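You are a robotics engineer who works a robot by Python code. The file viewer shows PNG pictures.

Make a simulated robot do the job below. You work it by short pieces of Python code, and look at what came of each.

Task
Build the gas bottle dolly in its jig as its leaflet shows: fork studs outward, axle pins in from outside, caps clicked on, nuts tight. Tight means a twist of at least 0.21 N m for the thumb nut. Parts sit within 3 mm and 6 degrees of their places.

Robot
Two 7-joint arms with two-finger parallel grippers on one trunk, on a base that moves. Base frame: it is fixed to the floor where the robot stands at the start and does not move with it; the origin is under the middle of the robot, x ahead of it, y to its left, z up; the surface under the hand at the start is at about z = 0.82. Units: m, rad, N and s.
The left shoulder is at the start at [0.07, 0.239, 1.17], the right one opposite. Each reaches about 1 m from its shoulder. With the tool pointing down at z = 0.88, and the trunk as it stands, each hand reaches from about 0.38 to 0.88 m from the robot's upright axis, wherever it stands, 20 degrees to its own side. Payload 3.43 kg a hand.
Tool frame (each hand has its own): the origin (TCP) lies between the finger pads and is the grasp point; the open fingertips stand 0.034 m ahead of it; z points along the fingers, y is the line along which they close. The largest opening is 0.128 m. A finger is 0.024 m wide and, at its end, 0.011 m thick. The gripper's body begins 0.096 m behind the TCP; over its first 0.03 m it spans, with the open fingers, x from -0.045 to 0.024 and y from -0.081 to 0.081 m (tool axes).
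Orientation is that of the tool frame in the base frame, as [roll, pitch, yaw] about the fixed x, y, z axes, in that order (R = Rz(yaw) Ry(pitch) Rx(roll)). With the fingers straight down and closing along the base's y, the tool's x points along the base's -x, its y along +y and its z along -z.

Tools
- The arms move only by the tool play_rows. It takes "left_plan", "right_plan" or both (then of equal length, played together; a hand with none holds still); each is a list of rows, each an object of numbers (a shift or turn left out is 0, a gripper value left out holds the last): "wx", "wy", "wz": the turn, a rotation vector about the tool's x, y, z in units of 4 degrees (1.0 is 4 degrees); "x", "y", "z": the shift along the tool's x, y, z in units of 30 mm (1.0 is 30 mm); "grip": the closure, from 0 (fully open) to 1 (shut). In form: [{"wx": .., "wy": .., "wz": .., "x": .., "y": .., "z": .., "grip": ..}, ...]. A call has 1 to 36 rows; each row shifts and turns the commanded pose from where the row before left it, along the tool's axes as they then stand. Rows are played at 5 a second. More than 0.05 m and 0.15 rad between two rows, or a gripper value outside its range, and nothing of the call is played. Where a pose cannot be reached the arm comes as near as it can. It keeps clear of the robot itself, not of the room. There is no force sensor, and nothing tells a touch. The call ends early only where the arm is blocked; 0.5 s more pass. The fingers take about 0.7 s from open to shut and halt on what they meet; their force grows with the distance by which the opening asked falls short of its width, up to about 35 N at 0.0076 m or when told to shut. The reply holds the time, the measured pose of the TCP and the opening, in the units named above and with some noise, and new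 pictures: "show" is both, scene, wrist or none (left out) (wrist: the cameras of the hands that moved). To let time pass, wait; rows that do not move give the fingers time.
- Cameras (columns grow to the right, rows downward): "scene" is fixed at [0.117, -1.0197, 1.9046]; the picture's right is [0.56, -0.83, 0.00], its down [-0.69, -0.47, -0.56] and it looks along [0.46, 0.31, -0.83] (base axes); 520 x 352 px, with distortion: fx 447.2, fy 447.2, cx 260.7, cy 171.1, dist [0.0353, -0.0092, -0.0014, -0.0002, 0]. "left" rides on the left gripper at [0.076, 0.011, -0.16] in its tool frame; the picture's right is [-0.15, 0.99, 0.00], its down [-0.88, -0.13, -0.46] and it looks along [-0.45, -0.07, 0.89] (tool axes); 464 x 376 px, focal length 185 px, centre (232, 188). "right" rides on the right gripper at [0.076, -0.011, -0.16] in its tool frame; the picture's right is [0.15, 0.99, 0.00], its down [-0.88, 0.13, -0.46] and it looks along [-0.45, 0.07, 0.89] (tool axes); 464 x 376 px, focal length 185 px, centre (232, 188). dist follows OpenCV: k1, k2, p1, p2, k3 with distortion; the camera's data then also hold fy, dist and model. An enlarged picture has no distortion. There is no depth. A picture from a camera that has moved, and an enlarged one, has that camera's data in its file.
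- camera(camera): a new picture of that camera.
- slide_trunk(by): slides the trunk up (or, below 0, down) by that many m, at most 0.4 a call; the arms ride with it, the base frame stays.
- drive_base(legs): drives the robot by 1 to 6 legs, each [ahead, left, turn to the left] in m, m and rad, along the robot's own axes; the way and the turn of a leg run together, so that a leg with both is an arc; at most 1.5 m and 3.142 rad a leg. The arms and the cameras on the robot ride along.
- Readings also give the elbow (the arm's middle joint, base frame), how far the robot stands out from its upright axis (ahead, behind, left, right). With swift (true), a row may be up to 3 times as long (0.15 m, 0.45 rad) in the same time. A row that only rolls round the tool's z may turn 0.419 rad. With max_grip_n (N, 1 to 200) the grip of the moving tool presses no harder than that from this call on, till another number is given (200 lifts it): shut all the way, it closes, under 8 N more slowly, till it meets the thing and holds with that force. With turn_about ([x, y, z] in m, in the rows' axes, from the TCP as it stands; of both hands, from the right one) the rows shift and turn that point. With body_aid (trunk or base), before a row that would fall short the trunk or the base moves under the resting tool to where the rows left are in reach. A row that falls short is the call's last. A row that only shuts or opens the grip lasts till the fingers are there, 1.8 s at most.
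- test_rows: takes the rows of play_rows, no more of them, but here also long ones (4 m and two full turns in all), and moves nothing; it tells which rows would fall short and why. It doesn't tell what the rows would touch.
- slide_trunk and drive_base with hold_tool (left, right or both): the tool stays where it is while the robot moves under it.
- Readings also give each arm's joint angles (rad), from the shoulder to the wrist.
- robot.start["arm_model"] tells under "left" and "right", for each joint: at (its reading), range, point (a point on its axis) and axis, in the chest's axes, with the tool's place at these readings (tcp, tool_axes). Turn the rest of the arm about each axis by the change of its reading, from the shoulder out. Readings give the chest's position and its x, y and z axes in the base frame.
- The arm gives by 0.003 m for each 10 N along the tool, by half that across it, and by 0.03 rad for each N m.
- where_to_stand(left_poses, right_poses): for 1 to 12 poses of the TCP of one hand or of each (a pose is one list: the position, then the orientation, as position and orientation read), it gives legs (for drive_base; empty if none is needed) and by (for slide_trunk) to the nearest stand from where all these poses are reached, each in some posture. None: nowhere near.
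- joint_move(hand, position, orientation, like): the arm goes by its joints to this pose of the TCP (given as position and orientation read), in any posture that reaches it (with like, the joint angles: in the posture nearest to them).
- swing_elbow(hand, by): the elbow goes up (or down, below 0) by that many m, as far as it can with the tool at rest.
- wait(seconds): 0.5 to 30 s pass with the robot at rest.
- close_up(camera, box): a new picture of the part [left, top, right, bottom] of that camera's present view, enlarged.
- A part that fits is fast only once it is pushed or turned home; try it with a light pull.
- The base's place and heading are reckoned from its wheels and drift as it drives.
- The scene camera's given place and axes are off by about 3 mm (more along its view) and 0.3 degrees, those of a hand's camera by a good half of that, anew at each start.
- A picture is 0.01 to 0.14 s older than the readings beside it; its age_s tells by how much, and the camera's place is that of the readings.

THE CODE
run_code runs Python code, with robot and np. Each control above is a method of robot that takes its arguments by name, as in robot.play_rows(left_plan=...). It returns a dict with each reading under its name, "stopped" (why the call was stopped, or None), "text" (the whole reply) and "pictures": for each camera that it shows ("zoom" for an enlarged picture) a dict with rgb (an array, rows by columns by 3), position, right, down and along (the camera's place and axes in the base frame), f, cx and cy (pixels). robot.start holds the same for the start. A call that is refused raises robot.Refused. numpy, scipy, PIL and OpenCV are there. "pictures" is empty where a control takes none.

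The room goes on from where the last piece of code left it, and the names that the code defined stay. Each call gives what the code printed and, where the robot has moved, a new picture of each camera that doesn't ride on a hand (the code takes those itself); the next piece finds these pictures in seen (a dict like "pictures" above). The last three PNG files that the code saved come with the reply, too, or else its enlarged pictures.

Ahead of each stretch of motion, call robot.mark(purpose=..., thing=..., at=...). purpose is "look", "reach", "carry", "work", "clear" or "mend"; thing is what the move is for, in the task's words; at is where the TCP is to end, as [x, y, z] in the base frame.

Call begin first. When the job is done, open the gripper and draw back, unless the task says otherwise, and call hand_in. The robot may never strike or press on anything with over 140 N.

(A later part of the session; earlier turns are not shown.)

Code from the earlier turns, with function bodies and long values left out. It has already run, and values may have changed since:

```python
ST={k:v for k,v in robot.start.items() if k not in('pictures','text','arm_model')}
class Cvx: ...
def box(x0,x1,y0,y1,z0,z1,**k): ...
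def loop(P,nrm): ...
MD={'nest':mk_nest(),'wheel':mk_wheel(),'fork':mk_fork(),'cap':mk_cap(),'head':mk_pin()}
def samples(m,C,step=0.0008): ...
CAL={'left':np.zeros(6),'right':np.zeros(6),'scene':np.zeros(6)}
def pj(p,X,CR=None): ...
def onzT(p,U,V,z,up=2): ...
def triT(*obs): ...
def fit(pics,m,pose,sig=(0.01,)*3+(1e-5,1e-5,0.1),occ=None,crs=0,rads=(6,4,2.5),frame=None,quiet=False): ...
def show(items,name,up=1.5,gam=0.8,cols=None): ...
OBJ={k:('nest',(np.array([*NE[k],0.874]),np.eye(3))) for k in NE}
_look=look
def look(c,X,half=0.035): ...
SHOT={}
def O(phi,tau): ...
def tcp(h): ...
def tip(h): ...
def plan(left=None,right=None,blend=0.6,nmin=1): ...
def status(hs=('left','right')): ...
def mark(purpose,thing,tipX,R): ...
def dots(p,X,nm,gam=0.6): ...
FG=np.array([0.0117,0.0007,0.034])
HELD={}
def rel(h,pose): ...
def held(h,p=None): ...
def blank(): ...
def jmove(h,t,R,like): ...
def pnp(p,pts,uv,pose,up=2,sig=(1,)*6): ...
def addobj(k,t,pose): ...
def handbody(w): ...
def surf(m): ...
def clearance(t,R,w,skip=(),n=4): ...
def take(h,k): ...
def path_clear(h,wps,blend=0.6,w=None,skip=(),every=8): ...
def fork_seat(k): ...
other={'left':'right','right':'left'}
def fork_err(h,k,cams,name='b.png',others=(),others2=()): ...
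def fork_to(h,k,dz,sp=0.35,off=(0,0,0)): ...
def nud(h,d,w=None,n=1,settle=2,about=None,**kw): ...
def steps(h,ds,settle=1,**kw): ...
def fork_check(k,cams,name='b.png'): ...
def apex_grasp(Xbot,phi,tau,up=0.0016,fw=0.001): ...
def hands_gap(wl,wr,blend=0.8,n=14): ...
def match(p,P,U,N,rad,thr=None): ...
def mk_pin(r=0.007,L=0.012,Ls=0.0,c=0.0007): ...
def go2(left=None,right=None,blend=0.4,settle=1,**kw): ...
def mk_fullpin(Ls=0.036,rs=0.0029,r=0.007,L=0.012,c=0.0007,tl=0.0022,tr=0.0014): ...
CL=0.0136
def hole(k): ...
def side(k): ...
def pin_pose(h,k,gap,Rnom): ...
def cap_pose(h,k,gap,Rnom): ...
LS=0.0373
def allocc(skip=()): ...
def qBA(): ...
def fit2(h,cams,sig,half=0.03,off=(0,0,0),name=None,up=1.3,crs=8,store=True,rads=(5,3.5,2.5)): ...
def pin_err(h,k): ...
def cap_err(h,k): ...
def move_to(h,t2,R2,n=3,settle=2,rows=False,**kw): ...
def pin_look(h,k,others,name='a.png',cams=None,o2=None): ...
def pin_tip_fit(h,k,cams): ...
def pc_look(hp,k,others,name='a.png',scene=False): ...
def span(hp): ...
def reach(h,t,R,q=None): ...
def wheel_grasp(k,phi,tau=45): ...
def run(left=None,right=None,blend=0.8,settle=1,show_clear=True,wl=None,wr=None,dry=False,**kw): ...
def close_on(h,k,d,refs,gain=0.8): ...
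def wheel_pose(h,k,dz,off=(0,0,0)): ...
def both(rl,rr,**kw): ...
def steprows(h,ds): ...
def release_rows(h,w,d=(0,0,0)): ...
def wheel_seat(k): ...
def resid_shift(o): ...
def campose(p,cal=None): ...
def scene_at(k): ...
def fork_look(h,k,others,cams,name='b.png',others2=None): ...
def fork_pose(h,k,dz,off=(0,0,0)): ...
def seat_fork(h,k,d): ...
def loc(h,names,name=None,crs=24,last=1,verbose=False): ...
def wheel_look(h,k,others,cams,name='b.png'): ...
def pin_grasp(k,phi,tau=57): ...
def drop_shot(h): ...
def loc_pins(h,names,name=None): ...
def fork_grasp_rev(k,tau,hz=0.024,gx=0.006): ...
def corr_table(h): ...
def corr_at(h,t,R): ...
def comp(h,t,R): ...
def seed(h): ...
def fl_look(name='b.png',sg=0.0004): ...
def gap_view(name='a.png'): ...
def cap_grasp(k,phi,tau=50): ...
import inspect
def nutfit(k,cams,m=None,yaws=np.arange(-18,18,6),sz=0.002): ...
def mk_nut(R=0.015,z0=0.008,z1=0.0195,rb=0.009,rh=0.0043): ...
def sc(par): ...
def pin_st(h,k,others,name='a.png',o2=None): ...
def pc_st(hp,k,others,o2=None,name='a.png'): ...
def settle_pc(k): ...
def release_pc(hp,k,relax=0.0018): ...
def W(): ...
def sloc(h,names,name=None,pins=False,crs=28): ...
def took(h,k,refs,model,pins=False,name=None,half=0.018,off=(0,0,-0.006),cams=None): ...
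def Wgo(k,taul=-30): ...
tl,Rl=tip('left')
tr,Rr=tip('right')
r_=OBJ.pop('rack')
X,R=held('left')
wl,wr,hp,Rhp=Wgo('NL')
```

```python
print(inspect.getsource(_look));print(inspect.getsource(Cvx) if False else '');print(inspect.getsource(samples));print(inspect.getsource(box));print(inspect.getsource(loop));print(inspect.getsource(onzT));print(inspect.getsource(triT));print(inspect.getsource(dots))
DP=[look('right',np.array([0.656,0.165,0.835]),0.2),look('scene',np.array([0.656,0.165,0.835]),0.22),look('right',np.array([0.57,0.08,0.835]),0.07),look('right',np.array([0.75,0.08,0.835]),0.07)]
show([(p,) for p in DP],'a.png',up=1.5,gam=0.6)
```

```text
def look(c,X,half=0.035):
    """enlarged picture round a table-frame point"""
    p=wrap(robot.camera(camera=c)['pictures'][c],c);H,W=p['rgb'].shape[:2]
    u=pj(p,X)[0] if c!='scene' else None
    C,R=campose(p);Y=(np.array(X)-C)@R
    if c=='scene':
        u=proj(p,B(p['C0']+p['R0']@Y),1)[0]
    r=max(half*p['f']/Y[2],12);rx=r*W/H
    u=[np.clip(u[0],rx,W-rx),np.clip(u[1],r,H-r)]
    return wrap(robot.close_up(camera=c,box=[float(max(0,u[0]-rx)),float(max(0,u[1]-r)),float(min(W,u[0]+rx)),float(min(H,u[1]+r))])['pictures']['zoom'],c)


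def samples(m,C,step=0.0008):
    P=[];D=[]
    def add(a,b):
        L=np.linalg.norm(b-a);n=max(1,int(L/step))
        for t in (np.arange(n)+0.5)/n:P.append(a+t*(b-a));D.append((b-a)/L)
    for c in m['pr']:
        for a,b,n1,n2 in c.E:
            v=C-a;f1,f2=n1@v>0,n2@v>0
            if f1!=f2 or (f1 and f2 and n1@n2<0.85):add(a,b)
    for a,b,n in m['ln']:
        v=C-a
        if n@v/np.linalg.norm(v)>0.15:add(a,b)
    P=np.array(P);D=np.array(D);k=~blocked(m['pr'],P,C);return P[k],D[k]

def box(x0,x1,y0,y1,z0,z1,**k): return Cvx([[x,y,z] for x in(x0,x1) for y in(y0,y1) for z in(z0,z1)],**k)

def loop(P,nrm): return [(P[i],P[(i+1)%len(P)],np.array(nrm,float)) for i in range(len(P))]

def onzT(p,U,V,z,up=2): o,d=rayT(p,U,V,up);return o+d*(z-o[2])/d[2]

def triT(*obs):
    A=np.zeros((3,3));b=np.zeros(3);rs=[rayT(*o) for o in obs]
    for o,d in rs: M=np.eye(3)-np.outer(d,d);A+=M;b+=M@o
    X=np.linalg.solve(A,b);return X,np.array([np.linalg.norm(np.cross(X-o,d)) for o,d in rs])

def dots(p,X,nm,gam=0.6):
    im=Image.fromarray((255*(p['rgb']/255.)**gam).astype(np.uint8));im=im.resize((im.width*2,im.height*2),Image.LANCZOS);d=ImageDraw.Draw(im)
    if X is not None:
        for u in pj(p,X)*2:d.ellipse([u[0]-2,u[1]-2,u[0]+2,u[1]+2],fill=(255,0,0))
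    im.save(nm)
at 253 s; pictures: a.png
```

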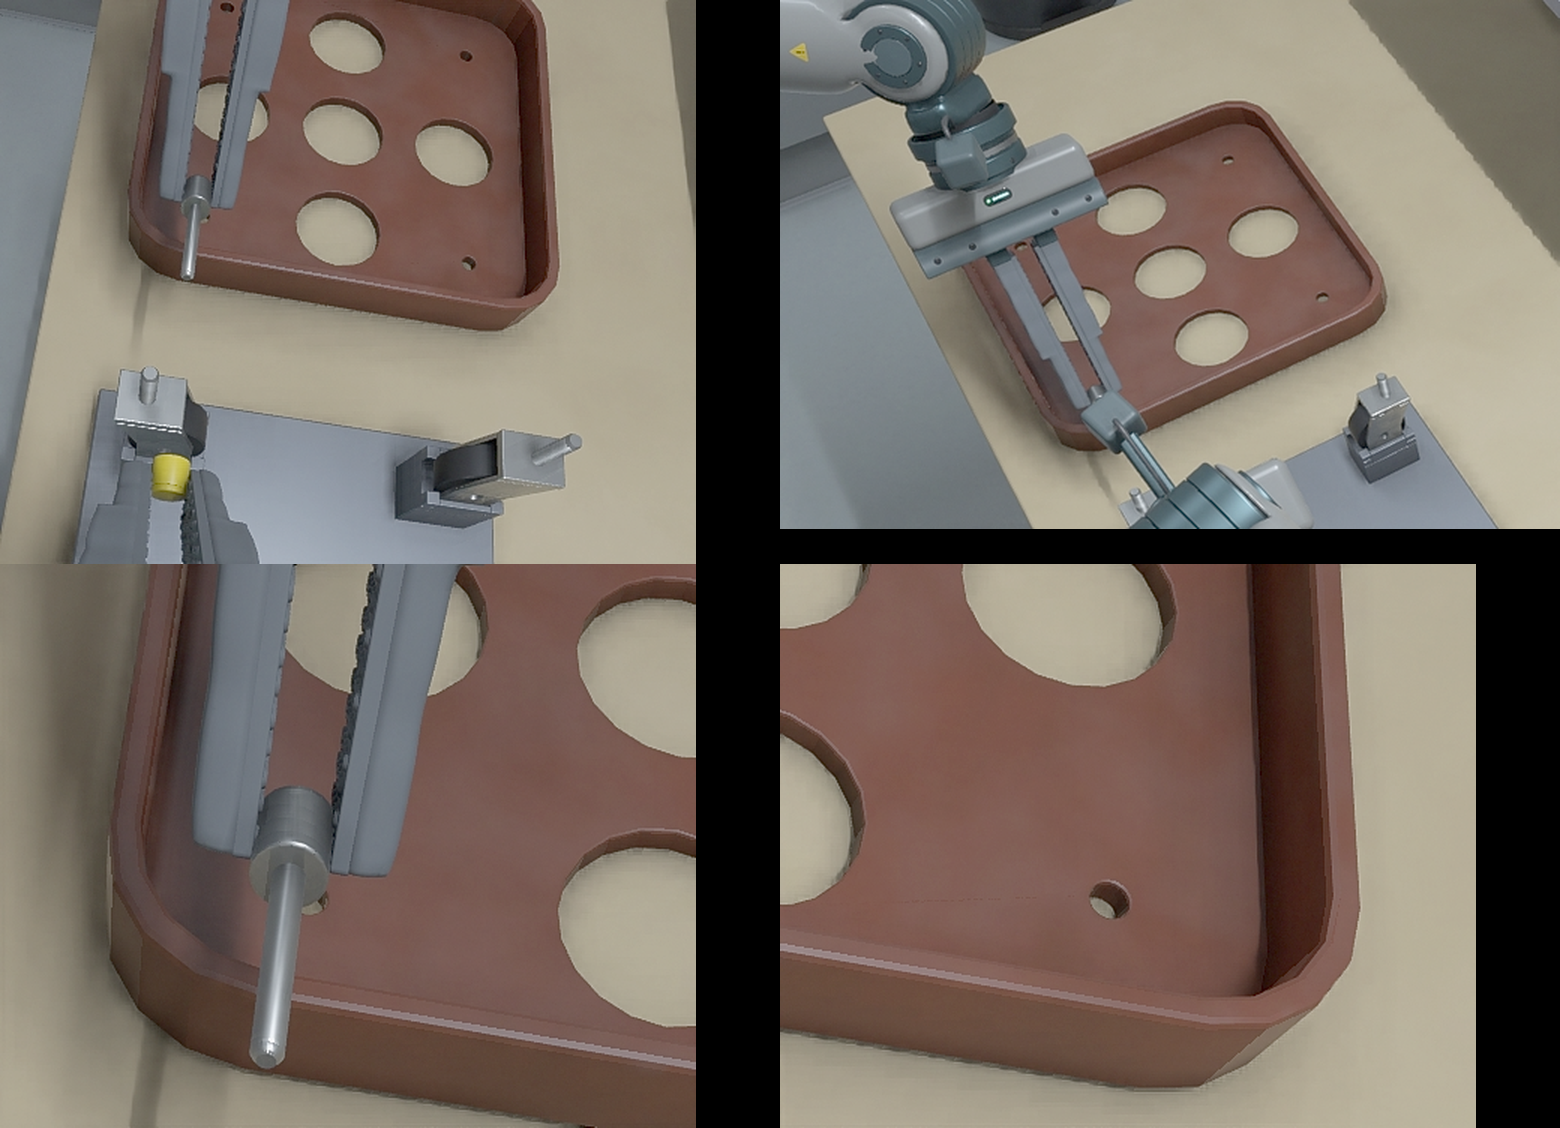

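```python
DP+=[look('right',np.array([0.656+a,0.165+b,0.83]),0.045) for a,b in((0,0),(0.0835,0),(0,-0.0835),(0,0.0835),(0.0934,0.0934),(0.0934,-0.0934))]
DP+=[look('scene',np.array([0.656+a,0.165+b,0.83]),0.08) for a,b in((0,0),(0.08,0.08),(0.08,-0.08))]
def approach(k,hpn,taup):
    hcn=other[hpn];s=side(k)
    hc,Rhc=cap_pose(hcn,k,0.021,O(-90*s,-40));hp,Rhp=pin_pose(hpn,k,0.004,O(90*s,taup))
    mark('carry','axle pin and cap',hp,Rhp)
    w={hcn:[(hc+[0,-s*0.001,0.025],Rhc,None,0.5),(hc+[0,0,0.0015],Rhc,None,0.25)],hpn:[(hp+[0,s*0.015,0.006],Rhp,None,0.5),(hp,Rhp,None,0.2)]}
    go2(w['left'],w['right'],settle=2,quiet=True)
approach('NL','left',-30)
def pin_st(h,k,others,name='a.png',o2=None):
    sloc(h,[k]+others);sloc(other[h],[k]+(o2 or others));fork_check(k,['left','right'],name=None)
    fit2(h,[h,other[h]],(0.001,0.0005,0.001,0.01,0.015,0.01),half=0.036,off=(0,0,-0.016),name=name,crs=12,rads=(10,6,4,2.5))
    return pin_err(h,k)
e=pin_st('left','NL',['FL']);cap_err('right','NL')
```

```text
loc left [('NL', 180), ('FL', 155)] [ 1.9 -3.4  0.3 -0.9  0.   1.2] 
  loc right [('NL', 168), ('FL', 122)] [ 2.1 -1.1  0.7 -0.5 -0.5 -0.7] 
  fit n [340, 388] med px 0.56
fork NL - seat [-0.16  0.22 -0.2 ] [-0.77  0.08  0.01]
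  fit n [143, 103] med px 0.41
  held p2 shift(tool,mm) [ 0.2   0.07 -0.68] turn(tool,deg) [-0.    0.01 -0.  ]
pin tip - hole: u -0.81 z 0.66 gap 5.18 | head u -0.83 z 0.44
cap mouth - hole: u 0.45 z 1.14 gap 19.87 | tilt deg u 0.1 z 0.1
at 255 s; pictures: scene, a.png
```

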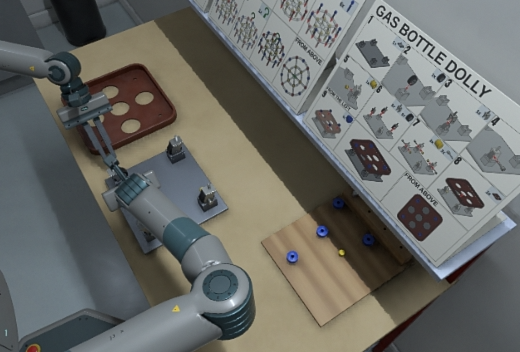

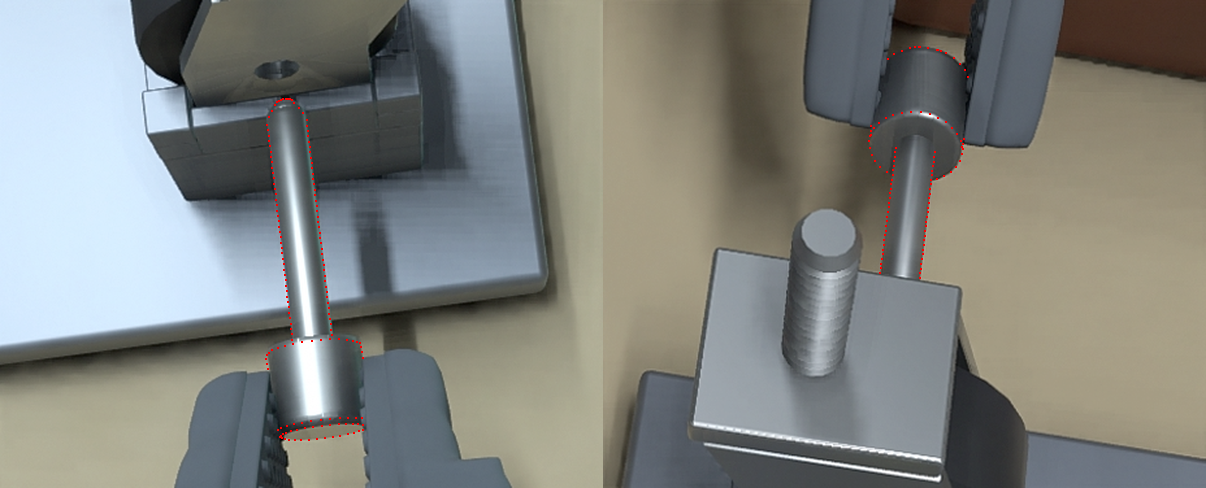

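```python
mark('work','axle pin',*pin_pose('left','NL',-LS,O(90,-30)))
steps('left',[(0.7,-1.5,-0.4),(0,-1.5,0),(0,-2,0),(0,-2.5,0),(0,-2.5,0),(0,-2.5,0),(0,-2.5,0)],settle=1,quiet=True)
e=pin_st('left','NL',['FL'])
```

```text
loc left [('NL', 170), ('FL', 157)] [ 2.3 -3.5  0.1 -0.9 -0.2 -0.3] 
  loc right [('NL', 174), ('FL', 123)] [ 1.9 -1.   0.8 -0.3 -0.7 -0.4] 
  fit n [341, 384] med px 0.60
fork NL - seat [ 0.08 -0.05 -0.26] [-0.9   0.   -0.55]
  fit n [112, 70] med px 0.44
  held p2 shift(tool,mm) [ 0.04  0.08 -0.11] turn(tool,deg) [ 0.09 -0.07 -0.16]
pin tip - hole: u -0.05 z 1.00 gap -9.78 | head u -0.17 z 0.82
at 257 s; pictures: scene, a.png
```

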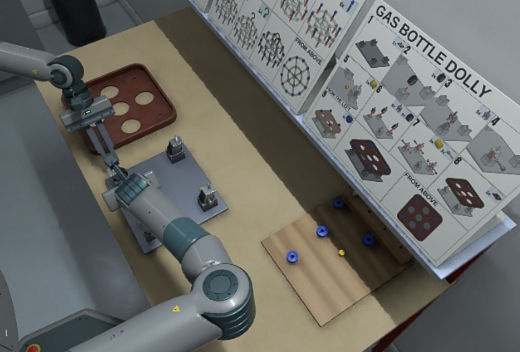

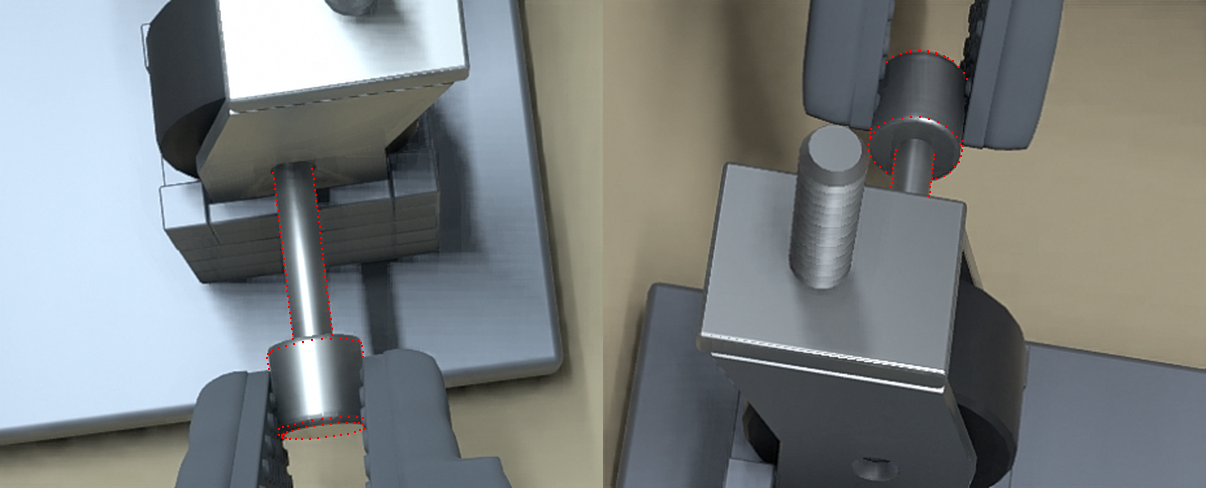

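```python
fit2('right',['right','left'],(0.0007,0.0003,0.0007,0.01,0.01,0.01),half=0.018,off=(0,0,-0.006),crs=12,rads=(10,6,4,2.5),name='b.png');cap_err('right','NL')
hc,Rhc=cap_pose('right','NL',0.018,O(-90,-40))
both(steprows('left',[(0.1,-3,-0.5),(0,-4,0),(0,-4,0),(0,-3,0),(0,-3,0),(0,-3.5,0),(0,-3.5,0)])+[{}],move_to('right',hc,Rhc,n=3,settle=0,rows=True))
def pc_st(hp,k,others,o2=None,name='a.png'):
    hc=other[hp]
    sloc(hp,[k]+others);sloc(hc,[k]+(o2 or others))
    fork_check(k,['left','right'],name=None)
    fit2(hp,[hp],(0.0003,0.0002,0.0003,0.005,0.005,0.005),half=0.02,off=(0,0,0.004));pin_err(hp,k)
    fit2(hc,[hc],(0.0003,0.0002,0.0003,0.005,0.005,0.005),half=0.018,off=(0,0,-0.006));cap_err(hc,k);span(hp)
    X=hole(k);s=side(k);pics=[look(hc,X+[0,-s*0.022,0],0.022),look(hp,X+[0,s*0.018,0],0.022)]
    if name:show([(p,[(MD['pin'],held(hp)),(MD['hcap'],held(hc))],allocc(('left','right'))) for p in pics],name,up=1.2)
    else:blank()
pc_st('left','NL',['FL'])
```

```text
fit n [49, 43] med px 0.72
  held c4 shift(tool,mm) [-0.21  0.2   0.26] turn(tool,deg) [-0.03 -0.07  0.04]
cap mouth - hole: u 0.26 z 1.07 gap 19.68 | tilt deg u 0.1 z 0.1
  loc left [('NL', 128), ('FL', 152)] [ 0.8 -2.6  0.7 -0.6 -0.6  0.2] 
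  loc right [('NL', 135), ('FL', 137)] [ 0.5 -2.  -0.5 -0.7  0.1 -1.2] 
  fit n [384, 363] med px 0.73
fork NL - seat [ 0.11 -0.35  0.02] [-0.64 -0.02 -0.45]
  fit n [61] med px 0.94
  held p2 shift(tool,mm) [ 0.03 -0.01 -0.01] turn(tool,deg) [ 0.   -0.02 -0.  ]
pin tip - hole: u -0.60 z 1.36 gap -33.72 | head u -0.72 z 1.17
  fit n [44] med px 0.81
  held c4 shift(tool,mm) [ 0.02 -0.06  0.04] turn(tool,deg) [ 0.02  0.02 -0.02]
cap mouth - hole: u -0.46 z 1.15 gap 17.26 | tilt deg u 0.1 z -0.1
head to cap mouth mm 46.04
at 259 s; pictures: scene, b.png, a.png
```

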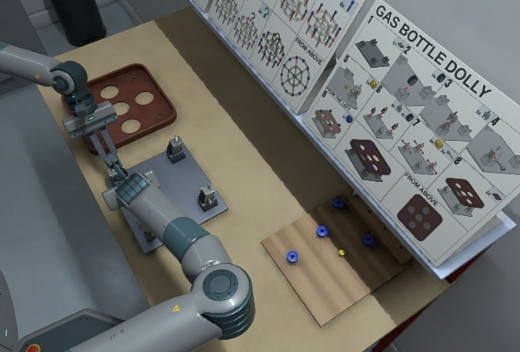

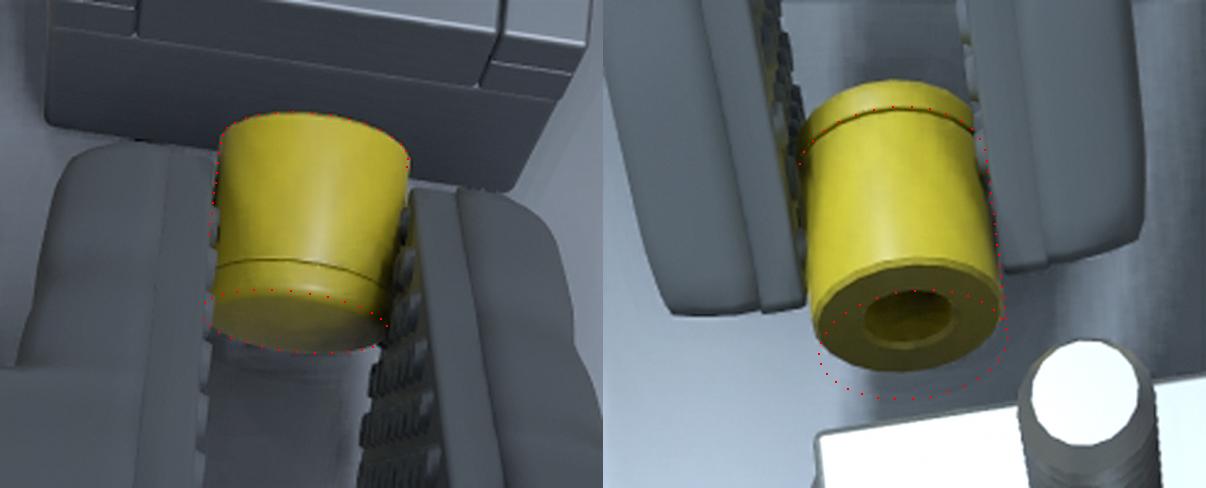

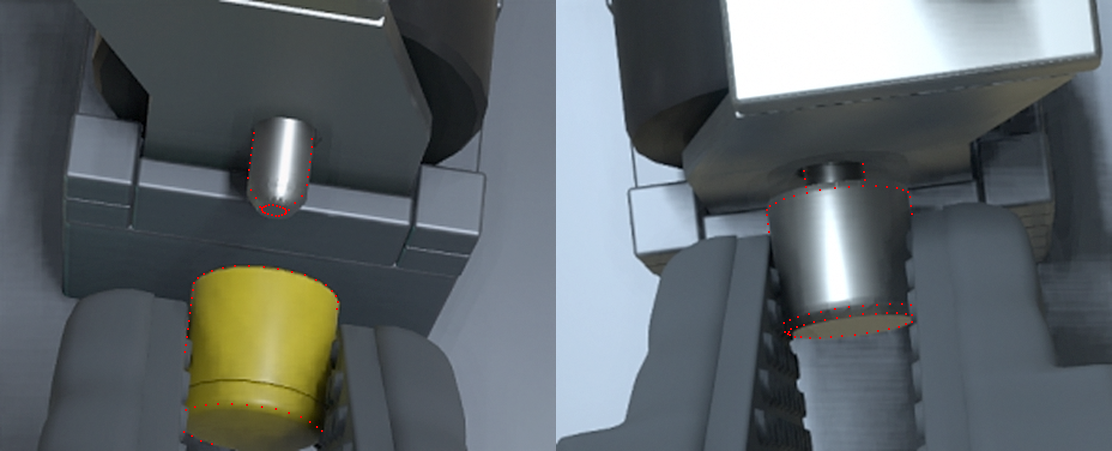

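```python
def cap_stereo(hc,k,name='b.png'):
    k_,m_,(x_,R_)=HELD[hc];best=None;X0,Ro=held(hc)
    pics=[look(c,X0-Ro[:,2]*0.006,0.018) for c in(hc,other[hc])];oc=allocc((hc,));C,_=campose(pics[0]);ray=(X0-C)/np.linalg.norm(X0-C);Rt=tip(hc)[1]
    for d in np.arange(-4,4.1,1)*1e-3:
        ps,ob=fit(pics,m_,(X0+ray*d,Ro),sig=(0.0007,0.0004,0.0007,0.01,0.01,0.01),occ=oc,crs=0,frame=Rt,rads=(8,5,3),quiet=True)
        r=[((pj(p,P@ps[1].T+ps[0])-Q)*N).sum(1) for p,P,Q,N in ob];sc=sum(np.exp(-(a/1.2)**2).sum() for a in r)
        if best is None or sc>best[0]:best=(sc,d,ps)
    ps=best[2];print('  cap stereo: score %.0f shift'%best[0],np.round((ps[0]-X0)*1e3,2));HELD[hc]=(k_,m_,rel(hc,ps))
    if name:show([(p,[(m_,ps)],oc) for p in pics],name,up=1.3)
    return cap_err(hc,k)
cap_stereo('right','NL');print(np.round(HELD['right'][2][0]*1e3,1))
```

```text
cap stereo: score 50 shift [-0.03  0.23 -0.61]
cap mouth - hole: u -0.50 z 0.56 gap 17.03 | tilt deg u 0.2 z -0.2
[ 2.8  0.3 -7. ]
at 259 s; pictures: b.png
```

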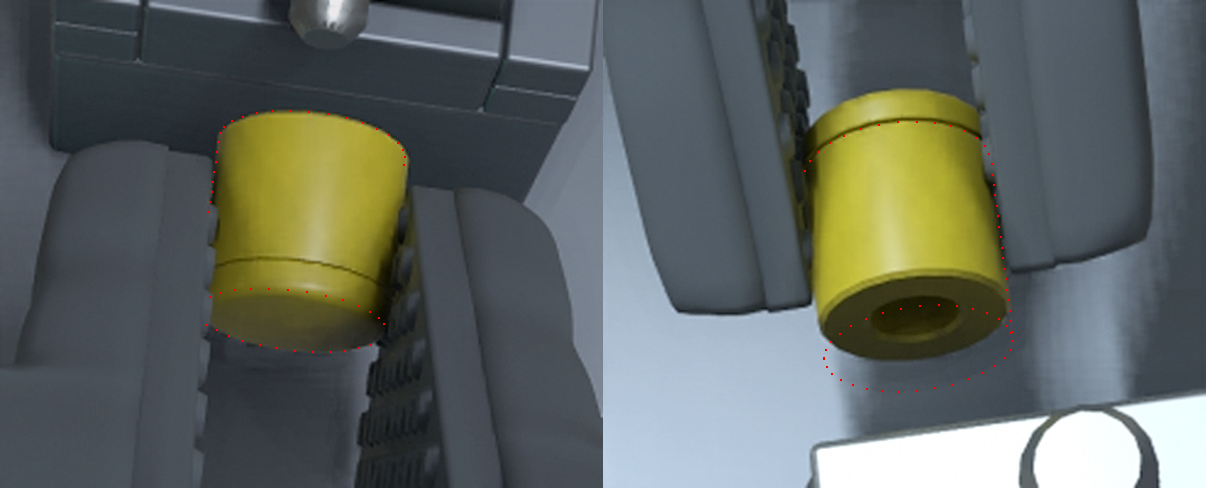

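```python
X0,Ro=held('right');pics=[look(c,X0-Ro[:,2]*0.006,0.02) for c in('right','left')]
def ftips(h):
    p,R=tcp(h);w=ST[h+'_opening'];return np.array([p+R@[sx*FG[0],sy*(w/2+FG[1]),FG[2]] for sx in(1,-1) for sy in(1,-1)])
M_=X0-Ro[:,2]*CL
dots(pics[1],np.vstack([ftips('right'),M_,X0]),'a.png');dots(pics[0],np.vstack([ftips('right'),M_,X0]),'b.png')
print(pj(pics[1],np.vstack([ftips('right'),M_]))*2, FG); print([(np.round(c.V.min(0),4),np.round(c.V.max(0),4)) for c in MD['hcap']['pr']])
```

```text
[[344.7734 496.0951]
 [617.4294 453.6694]
 [349.4237 309.6499]
 [602.1447 269.363 ]
 [479.6141 513.8878]] [0.0116 0.0008 0.0344]
[(array([-0.007 , -0.007 , -0.0136]), array([0.007, 0.007, 0.   ]))]
at 259 s; pictures: a.png, b.png
```

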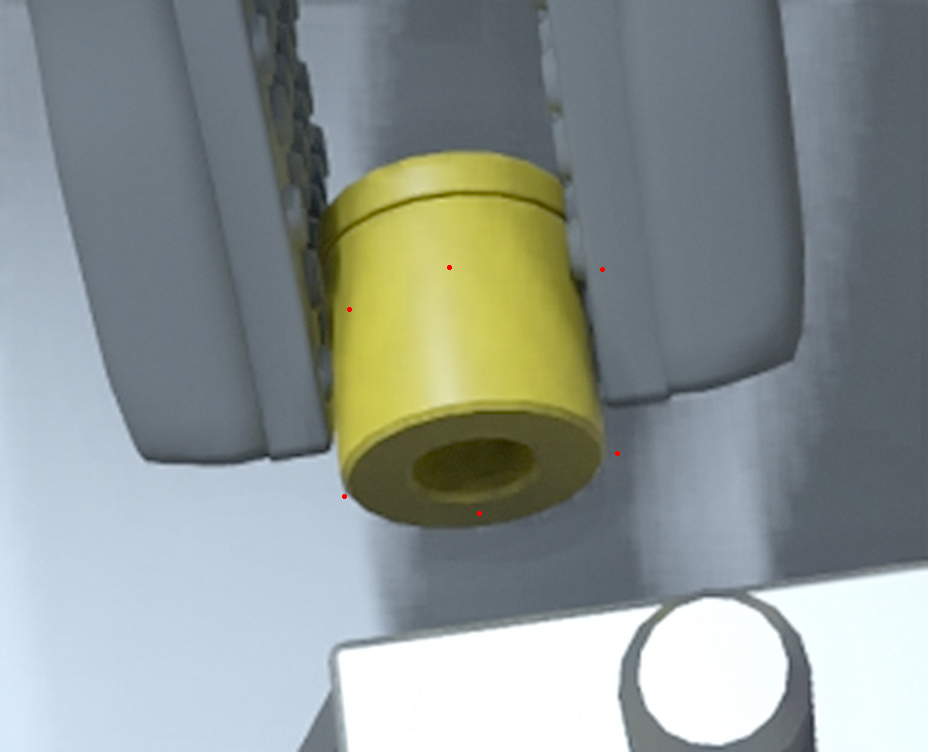

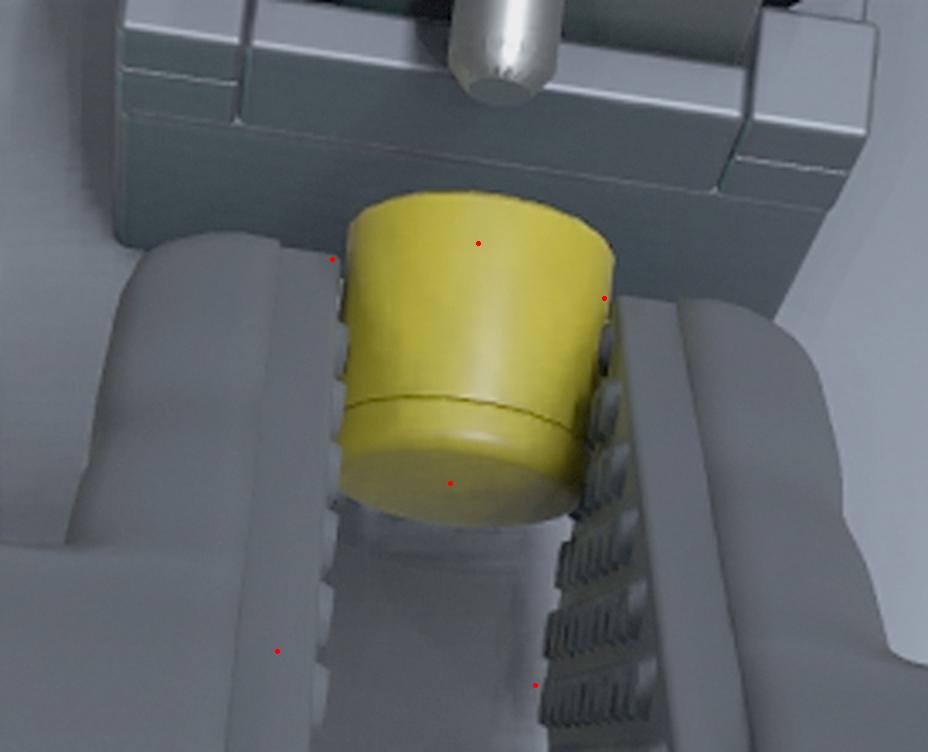

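```python
Xm,er=triT((pics[0],478,243),(pics[1],475,468));print('mouth',Xm,er,'model',M_,'hole',hole('NL'))
print('tipA',triT((pics[0],336,260),(pics[1],606,405)),'tipB',triT((pics[0],620,297),(pics[1],329,448)),ftips('right')[:2])
print(CAL, {s:np.round(v*1e3,1) for s,v in list(SHOT.items())[-2:]})
Xs,Rs=OBJ['FNL'][1];top=Xs+Rs@[0.012,0,0.062]
q=[look(c,top,0.02) for c in('right','left')]; show([(p,[(MD['fork'],(Xs,Rs))]) for p in q],'a.png',up=1.3,gam=0.6)
```

```text
mouth [ 0.5536 -0.1396  0.8806] [0. 0.] model [ 0.5538 -0.1385  0.8777] hole [ 0.5543 -0.1088  0.8772]
tipA (array([ 0.5464, -0.1418,  0.8809]), array([0.0001, 0.0001])) tipB (array([ 0.5612, -0.1417,  0.881 ]), array([0.0002, 0.0002])) [[ 0.5609 -0.1405  0.8777]
 [ 0.5462 -0.1406  0.8777]]
{'left': array([-0.0003, -0.0003,  0.002 ,  0.0004,  0.0015, -0.0033]), 'right': array([-0.0001, -0.0013,  0.0009,  0.0007, -0.0005,  0.0006]), 'scene': array([-0.0072, -0.005 ,  0.011 , -0.0019,  0.0042, -0.0014])} {('left', 258.4): array([ 0.8, -2.6,  0.7, -0.6, -0.6,  0.2]), ('right', 258.4): array([ 0.5, -2. , -0.5, -0.7,  0.1, -1.2])}
at 259 s; pictures: a.png
```

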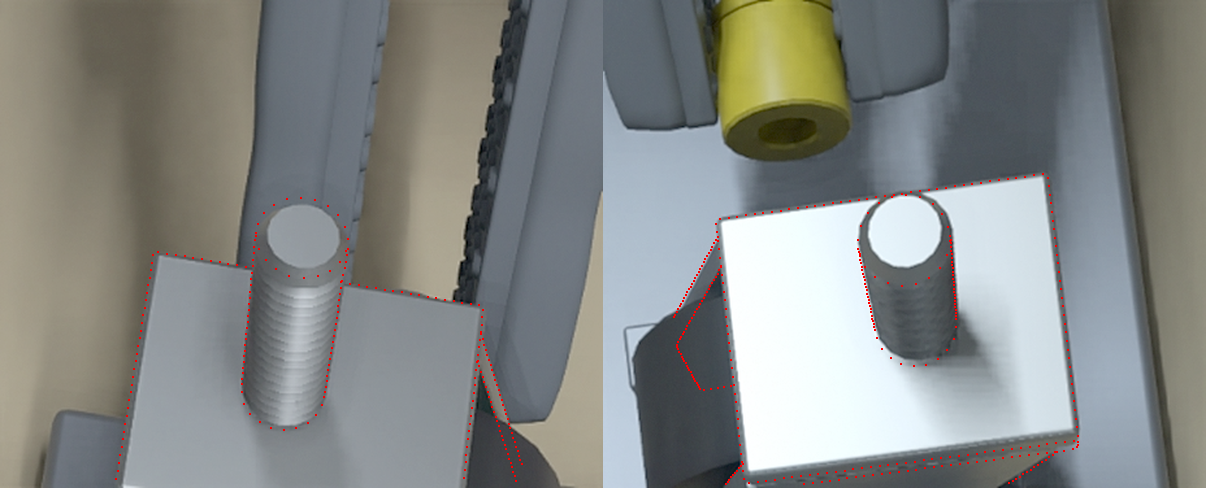

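```python
k_,m_,_=HELD['right'];HELD['right']=(k_,m_,rel('right',(X0+(Xm-M_),Ro)));cap_err('right','NL')
both(steprows('left',[(0.4,-2,-0.6),(0,-1.6,0)])+[{},{}],steprows('right',[(0.5,1.2,-1.5),(0,1.2,-1.3)]))
pc_st('left','NL',['FL'])
X0,Ro=held('right');pics=[look(c,X0-Ro[:,2]*0.006,0.02) for c in('right','left')];show([(p,[(MD['hcap'],(X0,Ro))],allocc(('right',))) for p in pics],'b.png',up=1.3)
```

```text
cap mouth - hole: u -0.72 z 3.46 gap 18.20 | tilt deg u 0.2 z -0.2
  loc left [('NL', 72), ('FL', 152)] [-0.2 -3.5  1.3 -0.9 -1.5 -0.9] 
  loc right [('NL', 140), ('FL', 124)] [ 3.  -0.9 -0.  -0.3 -0.4 -0.1] 
  fit n [367, 297] med px 0.78
fork NL - seat [ 0.39 -0.18  0.36] [-0.43 -0.71  0.85]
  fit n [54] med px 0.88
  held p2 shift(tool,mm) [-0.08  0.01 -0.03] turn(tool,deg) [ 0.    0.01 -0.  ]
pin tip - hole: u -0.18 z 0.87 gap -35.82 | head u -0.31 z 0.64
  fit n [40] med px 0.85
  held c4 shift(tool,mm) [-0.12  0.08 -0.07] turn(tool,deg) [-0.03  0.05  0.03]
cap mouth - hole: u -0.06 z 0.68 gap 15.57 | tilt deg u 0.2 z -0.1
head to cap mouth mm 42.24
at 260 s; pictures: scene, a.png, b.png
```

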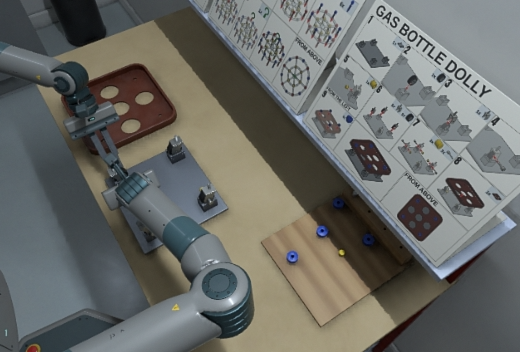

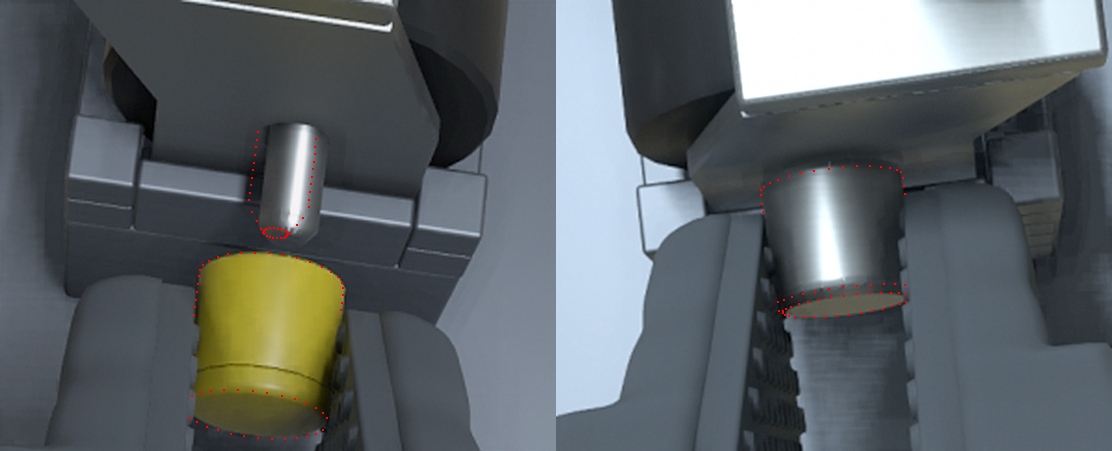

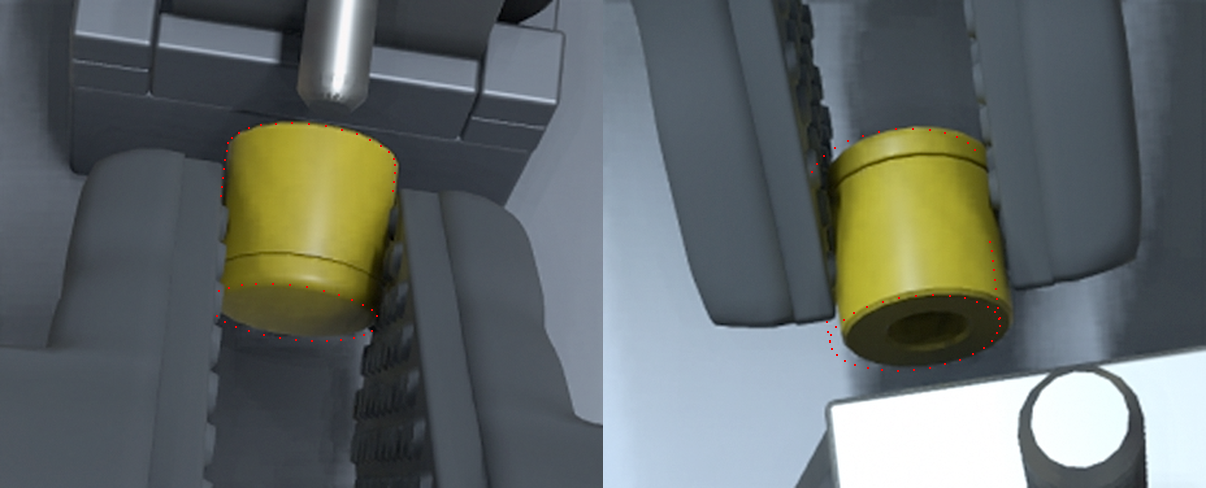

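```python
mark('work','cap',*cap_pose('right','NL',0.0,O(-90,-40)))
steps('right',[(1.1,1.2,-0.3),(0,1.5,0),(0,2,0),(0,2,0),(0,2,0),(0,2.2,0),(0,2.2,0)],settle=1,quiet=True)
pc_st('left','NL',['FL'])
```

```text
loc left [('NL', 53), ('FL', 153)] [-0.2 -3.4  1.4 -0.8 -1.7 -2.2] 
  loc right [('NL', 75), ('FL', 156)] [ 0.7  0.1 -0.2 -0.3 -0.2 -1.6] 
  fit n [371, 328] med px 0.74
fork NL - seat [ 0.28 -0.02  0.23] [-0.31 -0.62  0.4 ]
  fit n [55] med px 0.67
  held p2 shift(tool,mm) [0.04 0.01 0.02] turn(tool,deg) [ 0.   -0.01 -0.01]
pin tip - hole: u -0.18 z 1.12 gap -36.11 | head u -0.27 z 0.89
  fit n [44] med px 0.63
  held c4 shift(tool,mm) [-0.02  0.06 -0.04] turn(tool,deg) [-0.01  0.04  0.02]
cap mouth - hole: u 1.01 z 0.27 gap 3.21 | tilt deg u 0.1 z -0.2
head to cap mouth mm 29.63
at 261 s; pictures: scene, a.png
```

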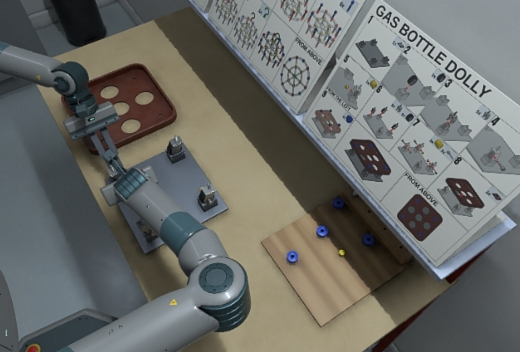

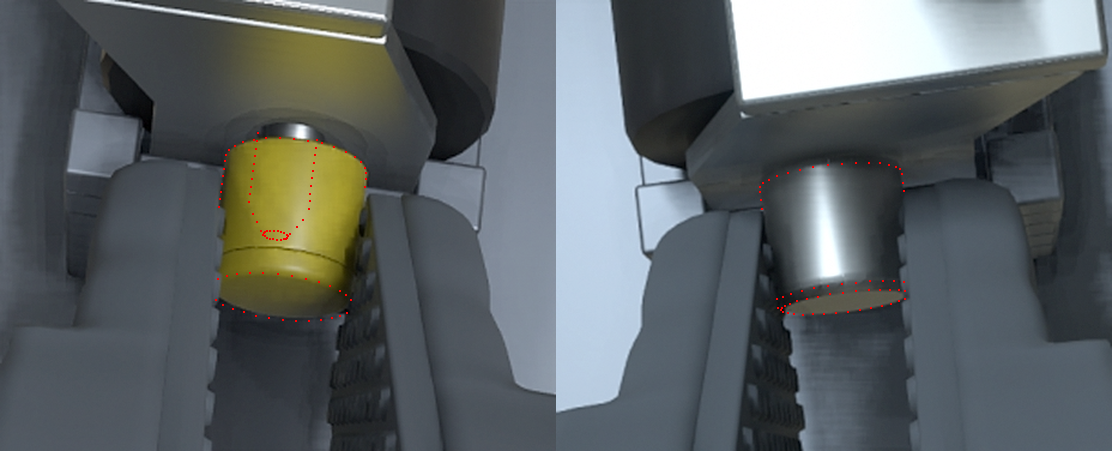

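```python
both(steprows('left',[(0,-1.1,-0.3),(0,-1,0),(0,-1,0)]),steprows('right',[(-0.3,2.1,0),(0,2,0),(0,2,0)])+[{},{}])
pc_st('left','NL',['FL'])
```

```text
loc left [('NL', 41), ('FL', 147)] [ 0.3 -2.   0.3 -0.8  0.4 -1.7] 
  loc right [('NL', 58), ('FL', 121)] [ 0.5 -1.3  0.5 -0.2 -0.1 -1.5] 
  fit n [398, 341] med px 0.60
fork NL - seat [ 0.35 -0.34  0.21] [-0.39  0.38 -0.03]
  fit n [54] med px 0.88
  held p2 shift(tool,mm) [-0.07 -0.01 -0.02] turn(tool,deg) [-0.    0.01  0.  ]
pin tip - hole: u 0.28 z 0.63 gap -35.75 | head u 0.29 z 0.79
  fit n [42] med px 0.64
  held c4 shift(tool,mm) [-0.08  0.03 -0.05] turn(tool,deg) [-0.01  0.04  0.01]
cap mouth - hole: u 0.46 z -0.25 gap 0.45 | tilt deg u -0.0 z 0.0
head to cap mouth mm 27.22
at 262 s; pictures: scene, a.png
```

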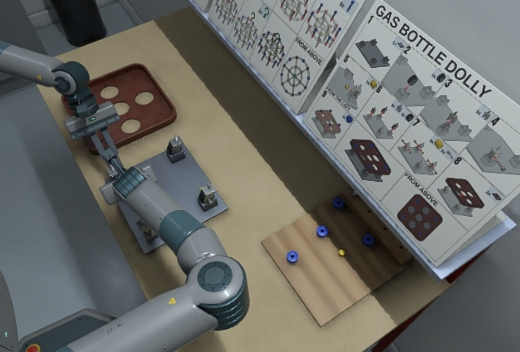

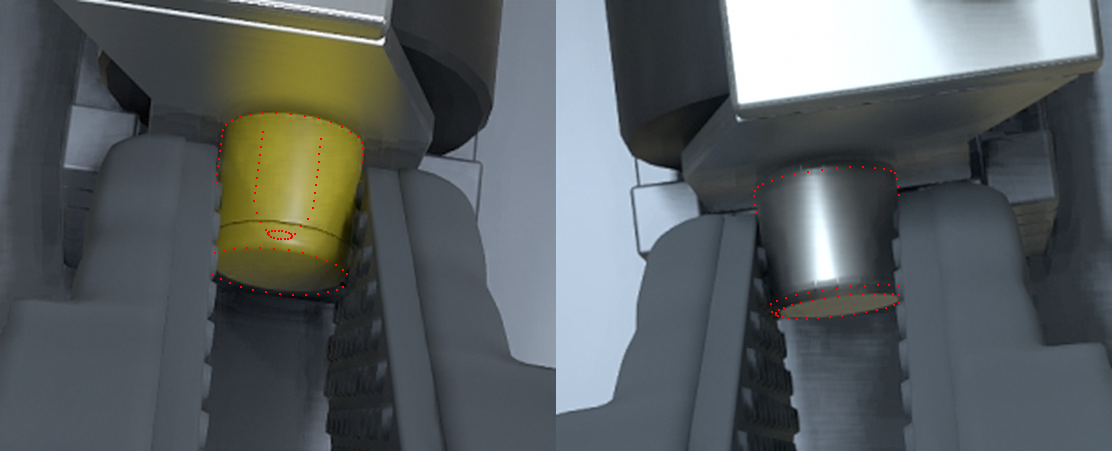

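```python
X=hole('NL');pics=[look('right',X+[0,-0.014,0.003],0.012),look('left',X+[0,0.014,0.003],0.012)];show([(p,) for p in pics],'a.png',up=1.4,gam=0.6)
```

```text
at 262 s; pictures: a.png
```

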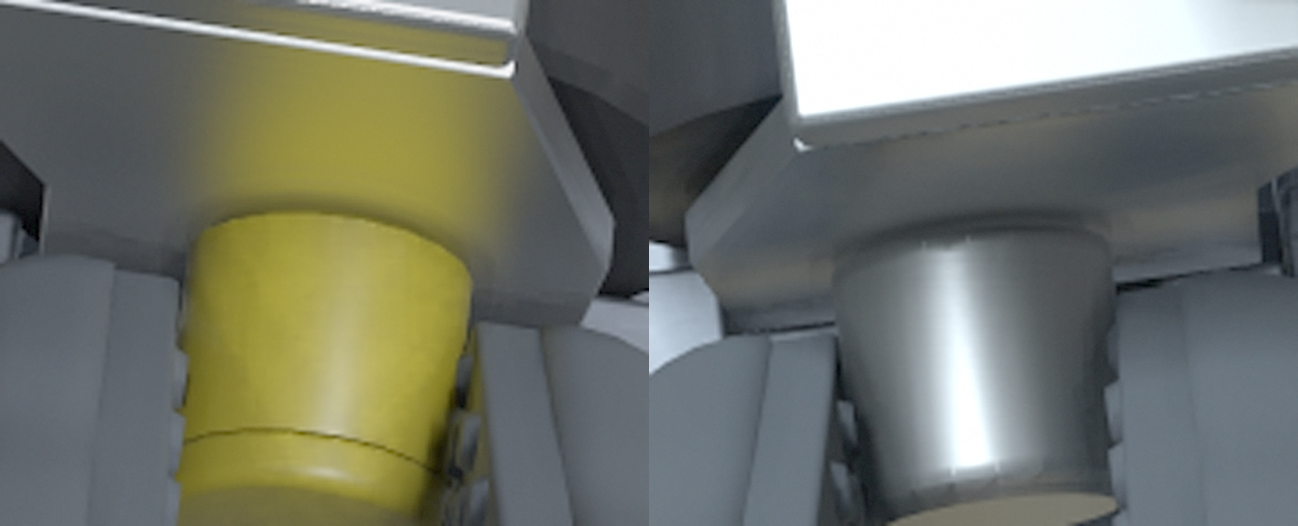

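```python
both(steprows('left',[(0,1.8,0),(0,1.8,0),(0,1.8,0)]),steprows('right',[(0,-2,0),(0,-2,0),(0,-2,0)])+[{},{}])
pc_st('left','NL',['FL'])
```

```text
loc left [('NL', 84), ('FL', 159)] [ 0.7 -2.8  1.8 -0.8 -1.1 -1.5] 
  loc right [('NL', 72), ('FL', 123)] [ 2.3 -1.2 -0.2 -0.2 -0.8 -0.6] 
  fit n [370, 334] med px 0.72
fork NL - seat [0.24 0.18 0.38] [ 0.   -0.55  0.31]
  fit n [53] med px 0.84
  held p2 shift(tool,mm) [0.07 0.03 0.03] turn(tool,deg) [ 0.01  0.   -0.02]
pin tip - hole: u -0.37 z 0.86 gap -36.28 | head u -0.36 z 0.68
  fit n [44] med px 0.56
  held c4 shift(tool,mm) [0.04 0.05 0.  ] turn(tool,deg) [-0.01  0.04  0.01]
cap mouth - hole: u 0.45 z -0.13 gap 1.15 | tilt deg u -0.0 z -0.5
head to cap mouth mm 27.39
at 263 s; pictures: scene, a.png
```

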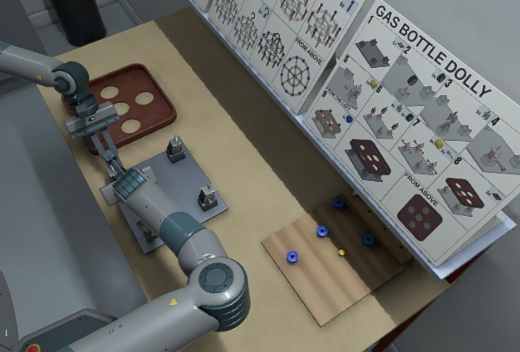

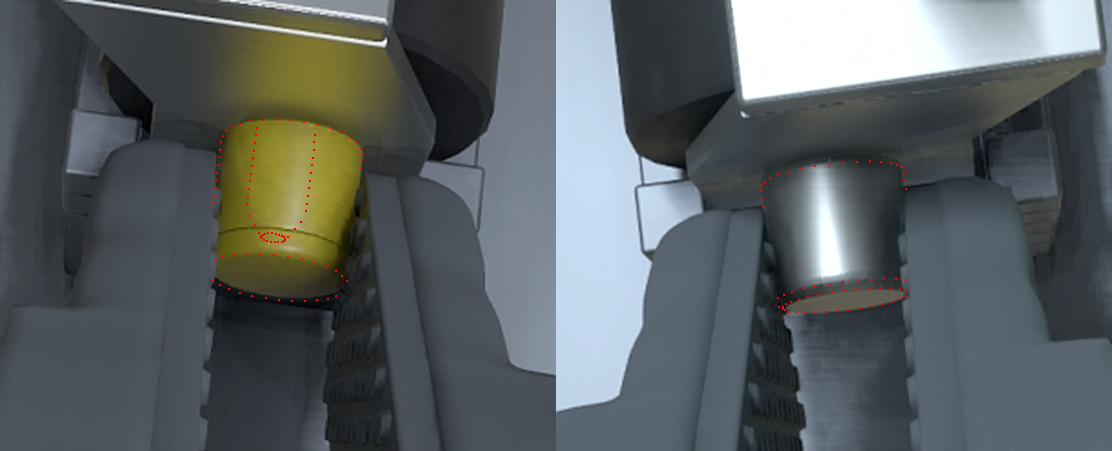

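```python
both(steprows('left',[(0,1.8,0)]),steprows('right',[(0,-1.2,0)])+[{},{}])
pc_st('left','NL',['FL'])
```

```text
loc left [('NL', 156), ('FL', 150)] [ 1.7 -1.9  0.3 -0.6 -0.8 -0.3] 
  loc right [('NL', 99), ('FL', 124)] [ 1.2 -1.7  0.2 -0.5 -1.  -0.3] 
  fit n [379, 391] med px 0.62
fork NL - seat [ 0.6  -0.61 -0.15] [-0.85  0.1  -0.22]
  fit n [64] med px 0.85
  held p2 shift(tool,mm) [-0.02 -0.01 -0.02] turn(tool,deg) [-0.01  0.    0.01]
pin tip - hole: u 0.37 z 0.27 gap -31.85 | head u 0.36 z 0.16
  fit n [42] med px 0.76
  held c4 shift(tool,mm) [ 0.01 -0.06 -0.  ] turn(tool,deg) [ 0.01  0.04 -0.01]
cap mouth - hole: u -0.29 z 0.37 gap 3.90 | tilt deg u 0.1 z -0.4
head to cap mouth mm 34.55
at 264 s; pictures: scene, a.png
```

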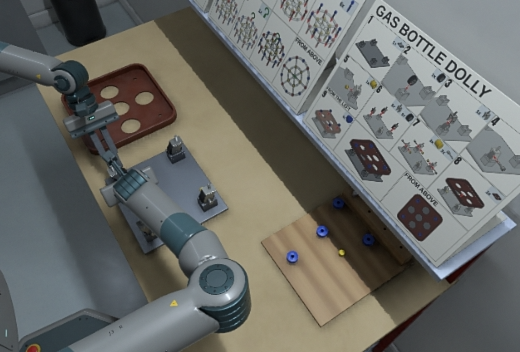

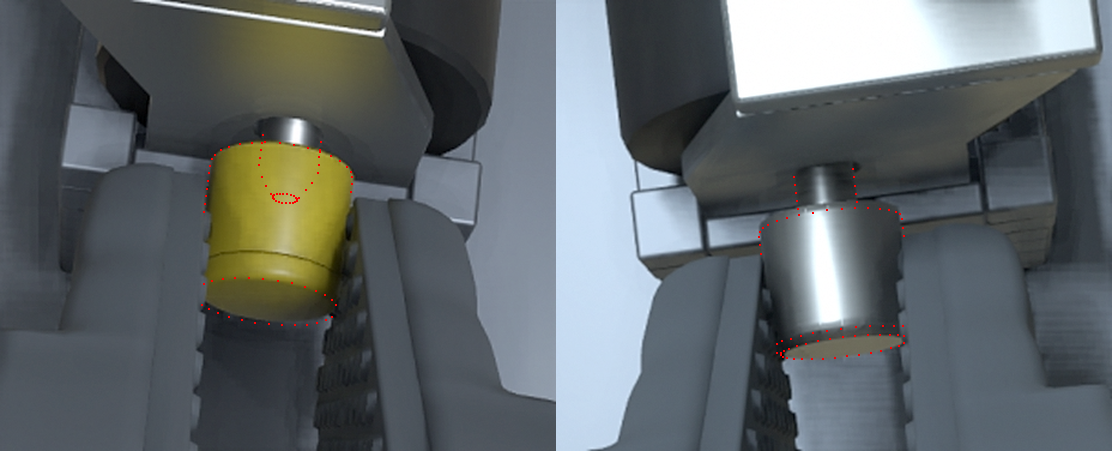

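```python
mark('work','cap',*cap_pose('right','NL',0.0145,O(-90,-40)))
both([{},{}]+steprows('left',[(0,-2.5,0),(0,-2.2,0)])+[{},{}],steprows('right',[(0.2,-3.5,0),(0,-4,0),(0,-3,0)]))
pc_st('left','NL',['FL'])
```

```text
loc left [('NL', 57), ('FL', 148)] [-0.7 -2.6  1.1 -0.7 -1.1 -0.6] 
  loc right [('NL', 129), ('FL', 124)] [ 2.  -1.6  0.3 -0.4 -1.   0.3] 
  fit n [362, 284] med px 0.72
fork NL - seat [ 0.35 -0.24  0.19] [-0.43 -0.6   0.65]
  fit n [55] med px 0.94
  held p2 shift(tool,mm) [0.04 0.01 0.01] turn(tool,deg) [ 0.    0.   -0.01]
pin tip - hole: u -0.24 z 1.26 gap -36.27 | head u -0.26 z 1.17
  fit n [43] med px 0.80
  held c4 shift(tool,mm) [ 0.02 -0.   -0.02] turn(tool,deg) [ 0.    0.04 -0.  ]
cap mouth - hole: u 0.78 z -0.13 gap 14.87 | tilt deg u 0.1 z -0.5
head to cap mouth mm 41.13
at 266 s; pictures: scene, a.png
```

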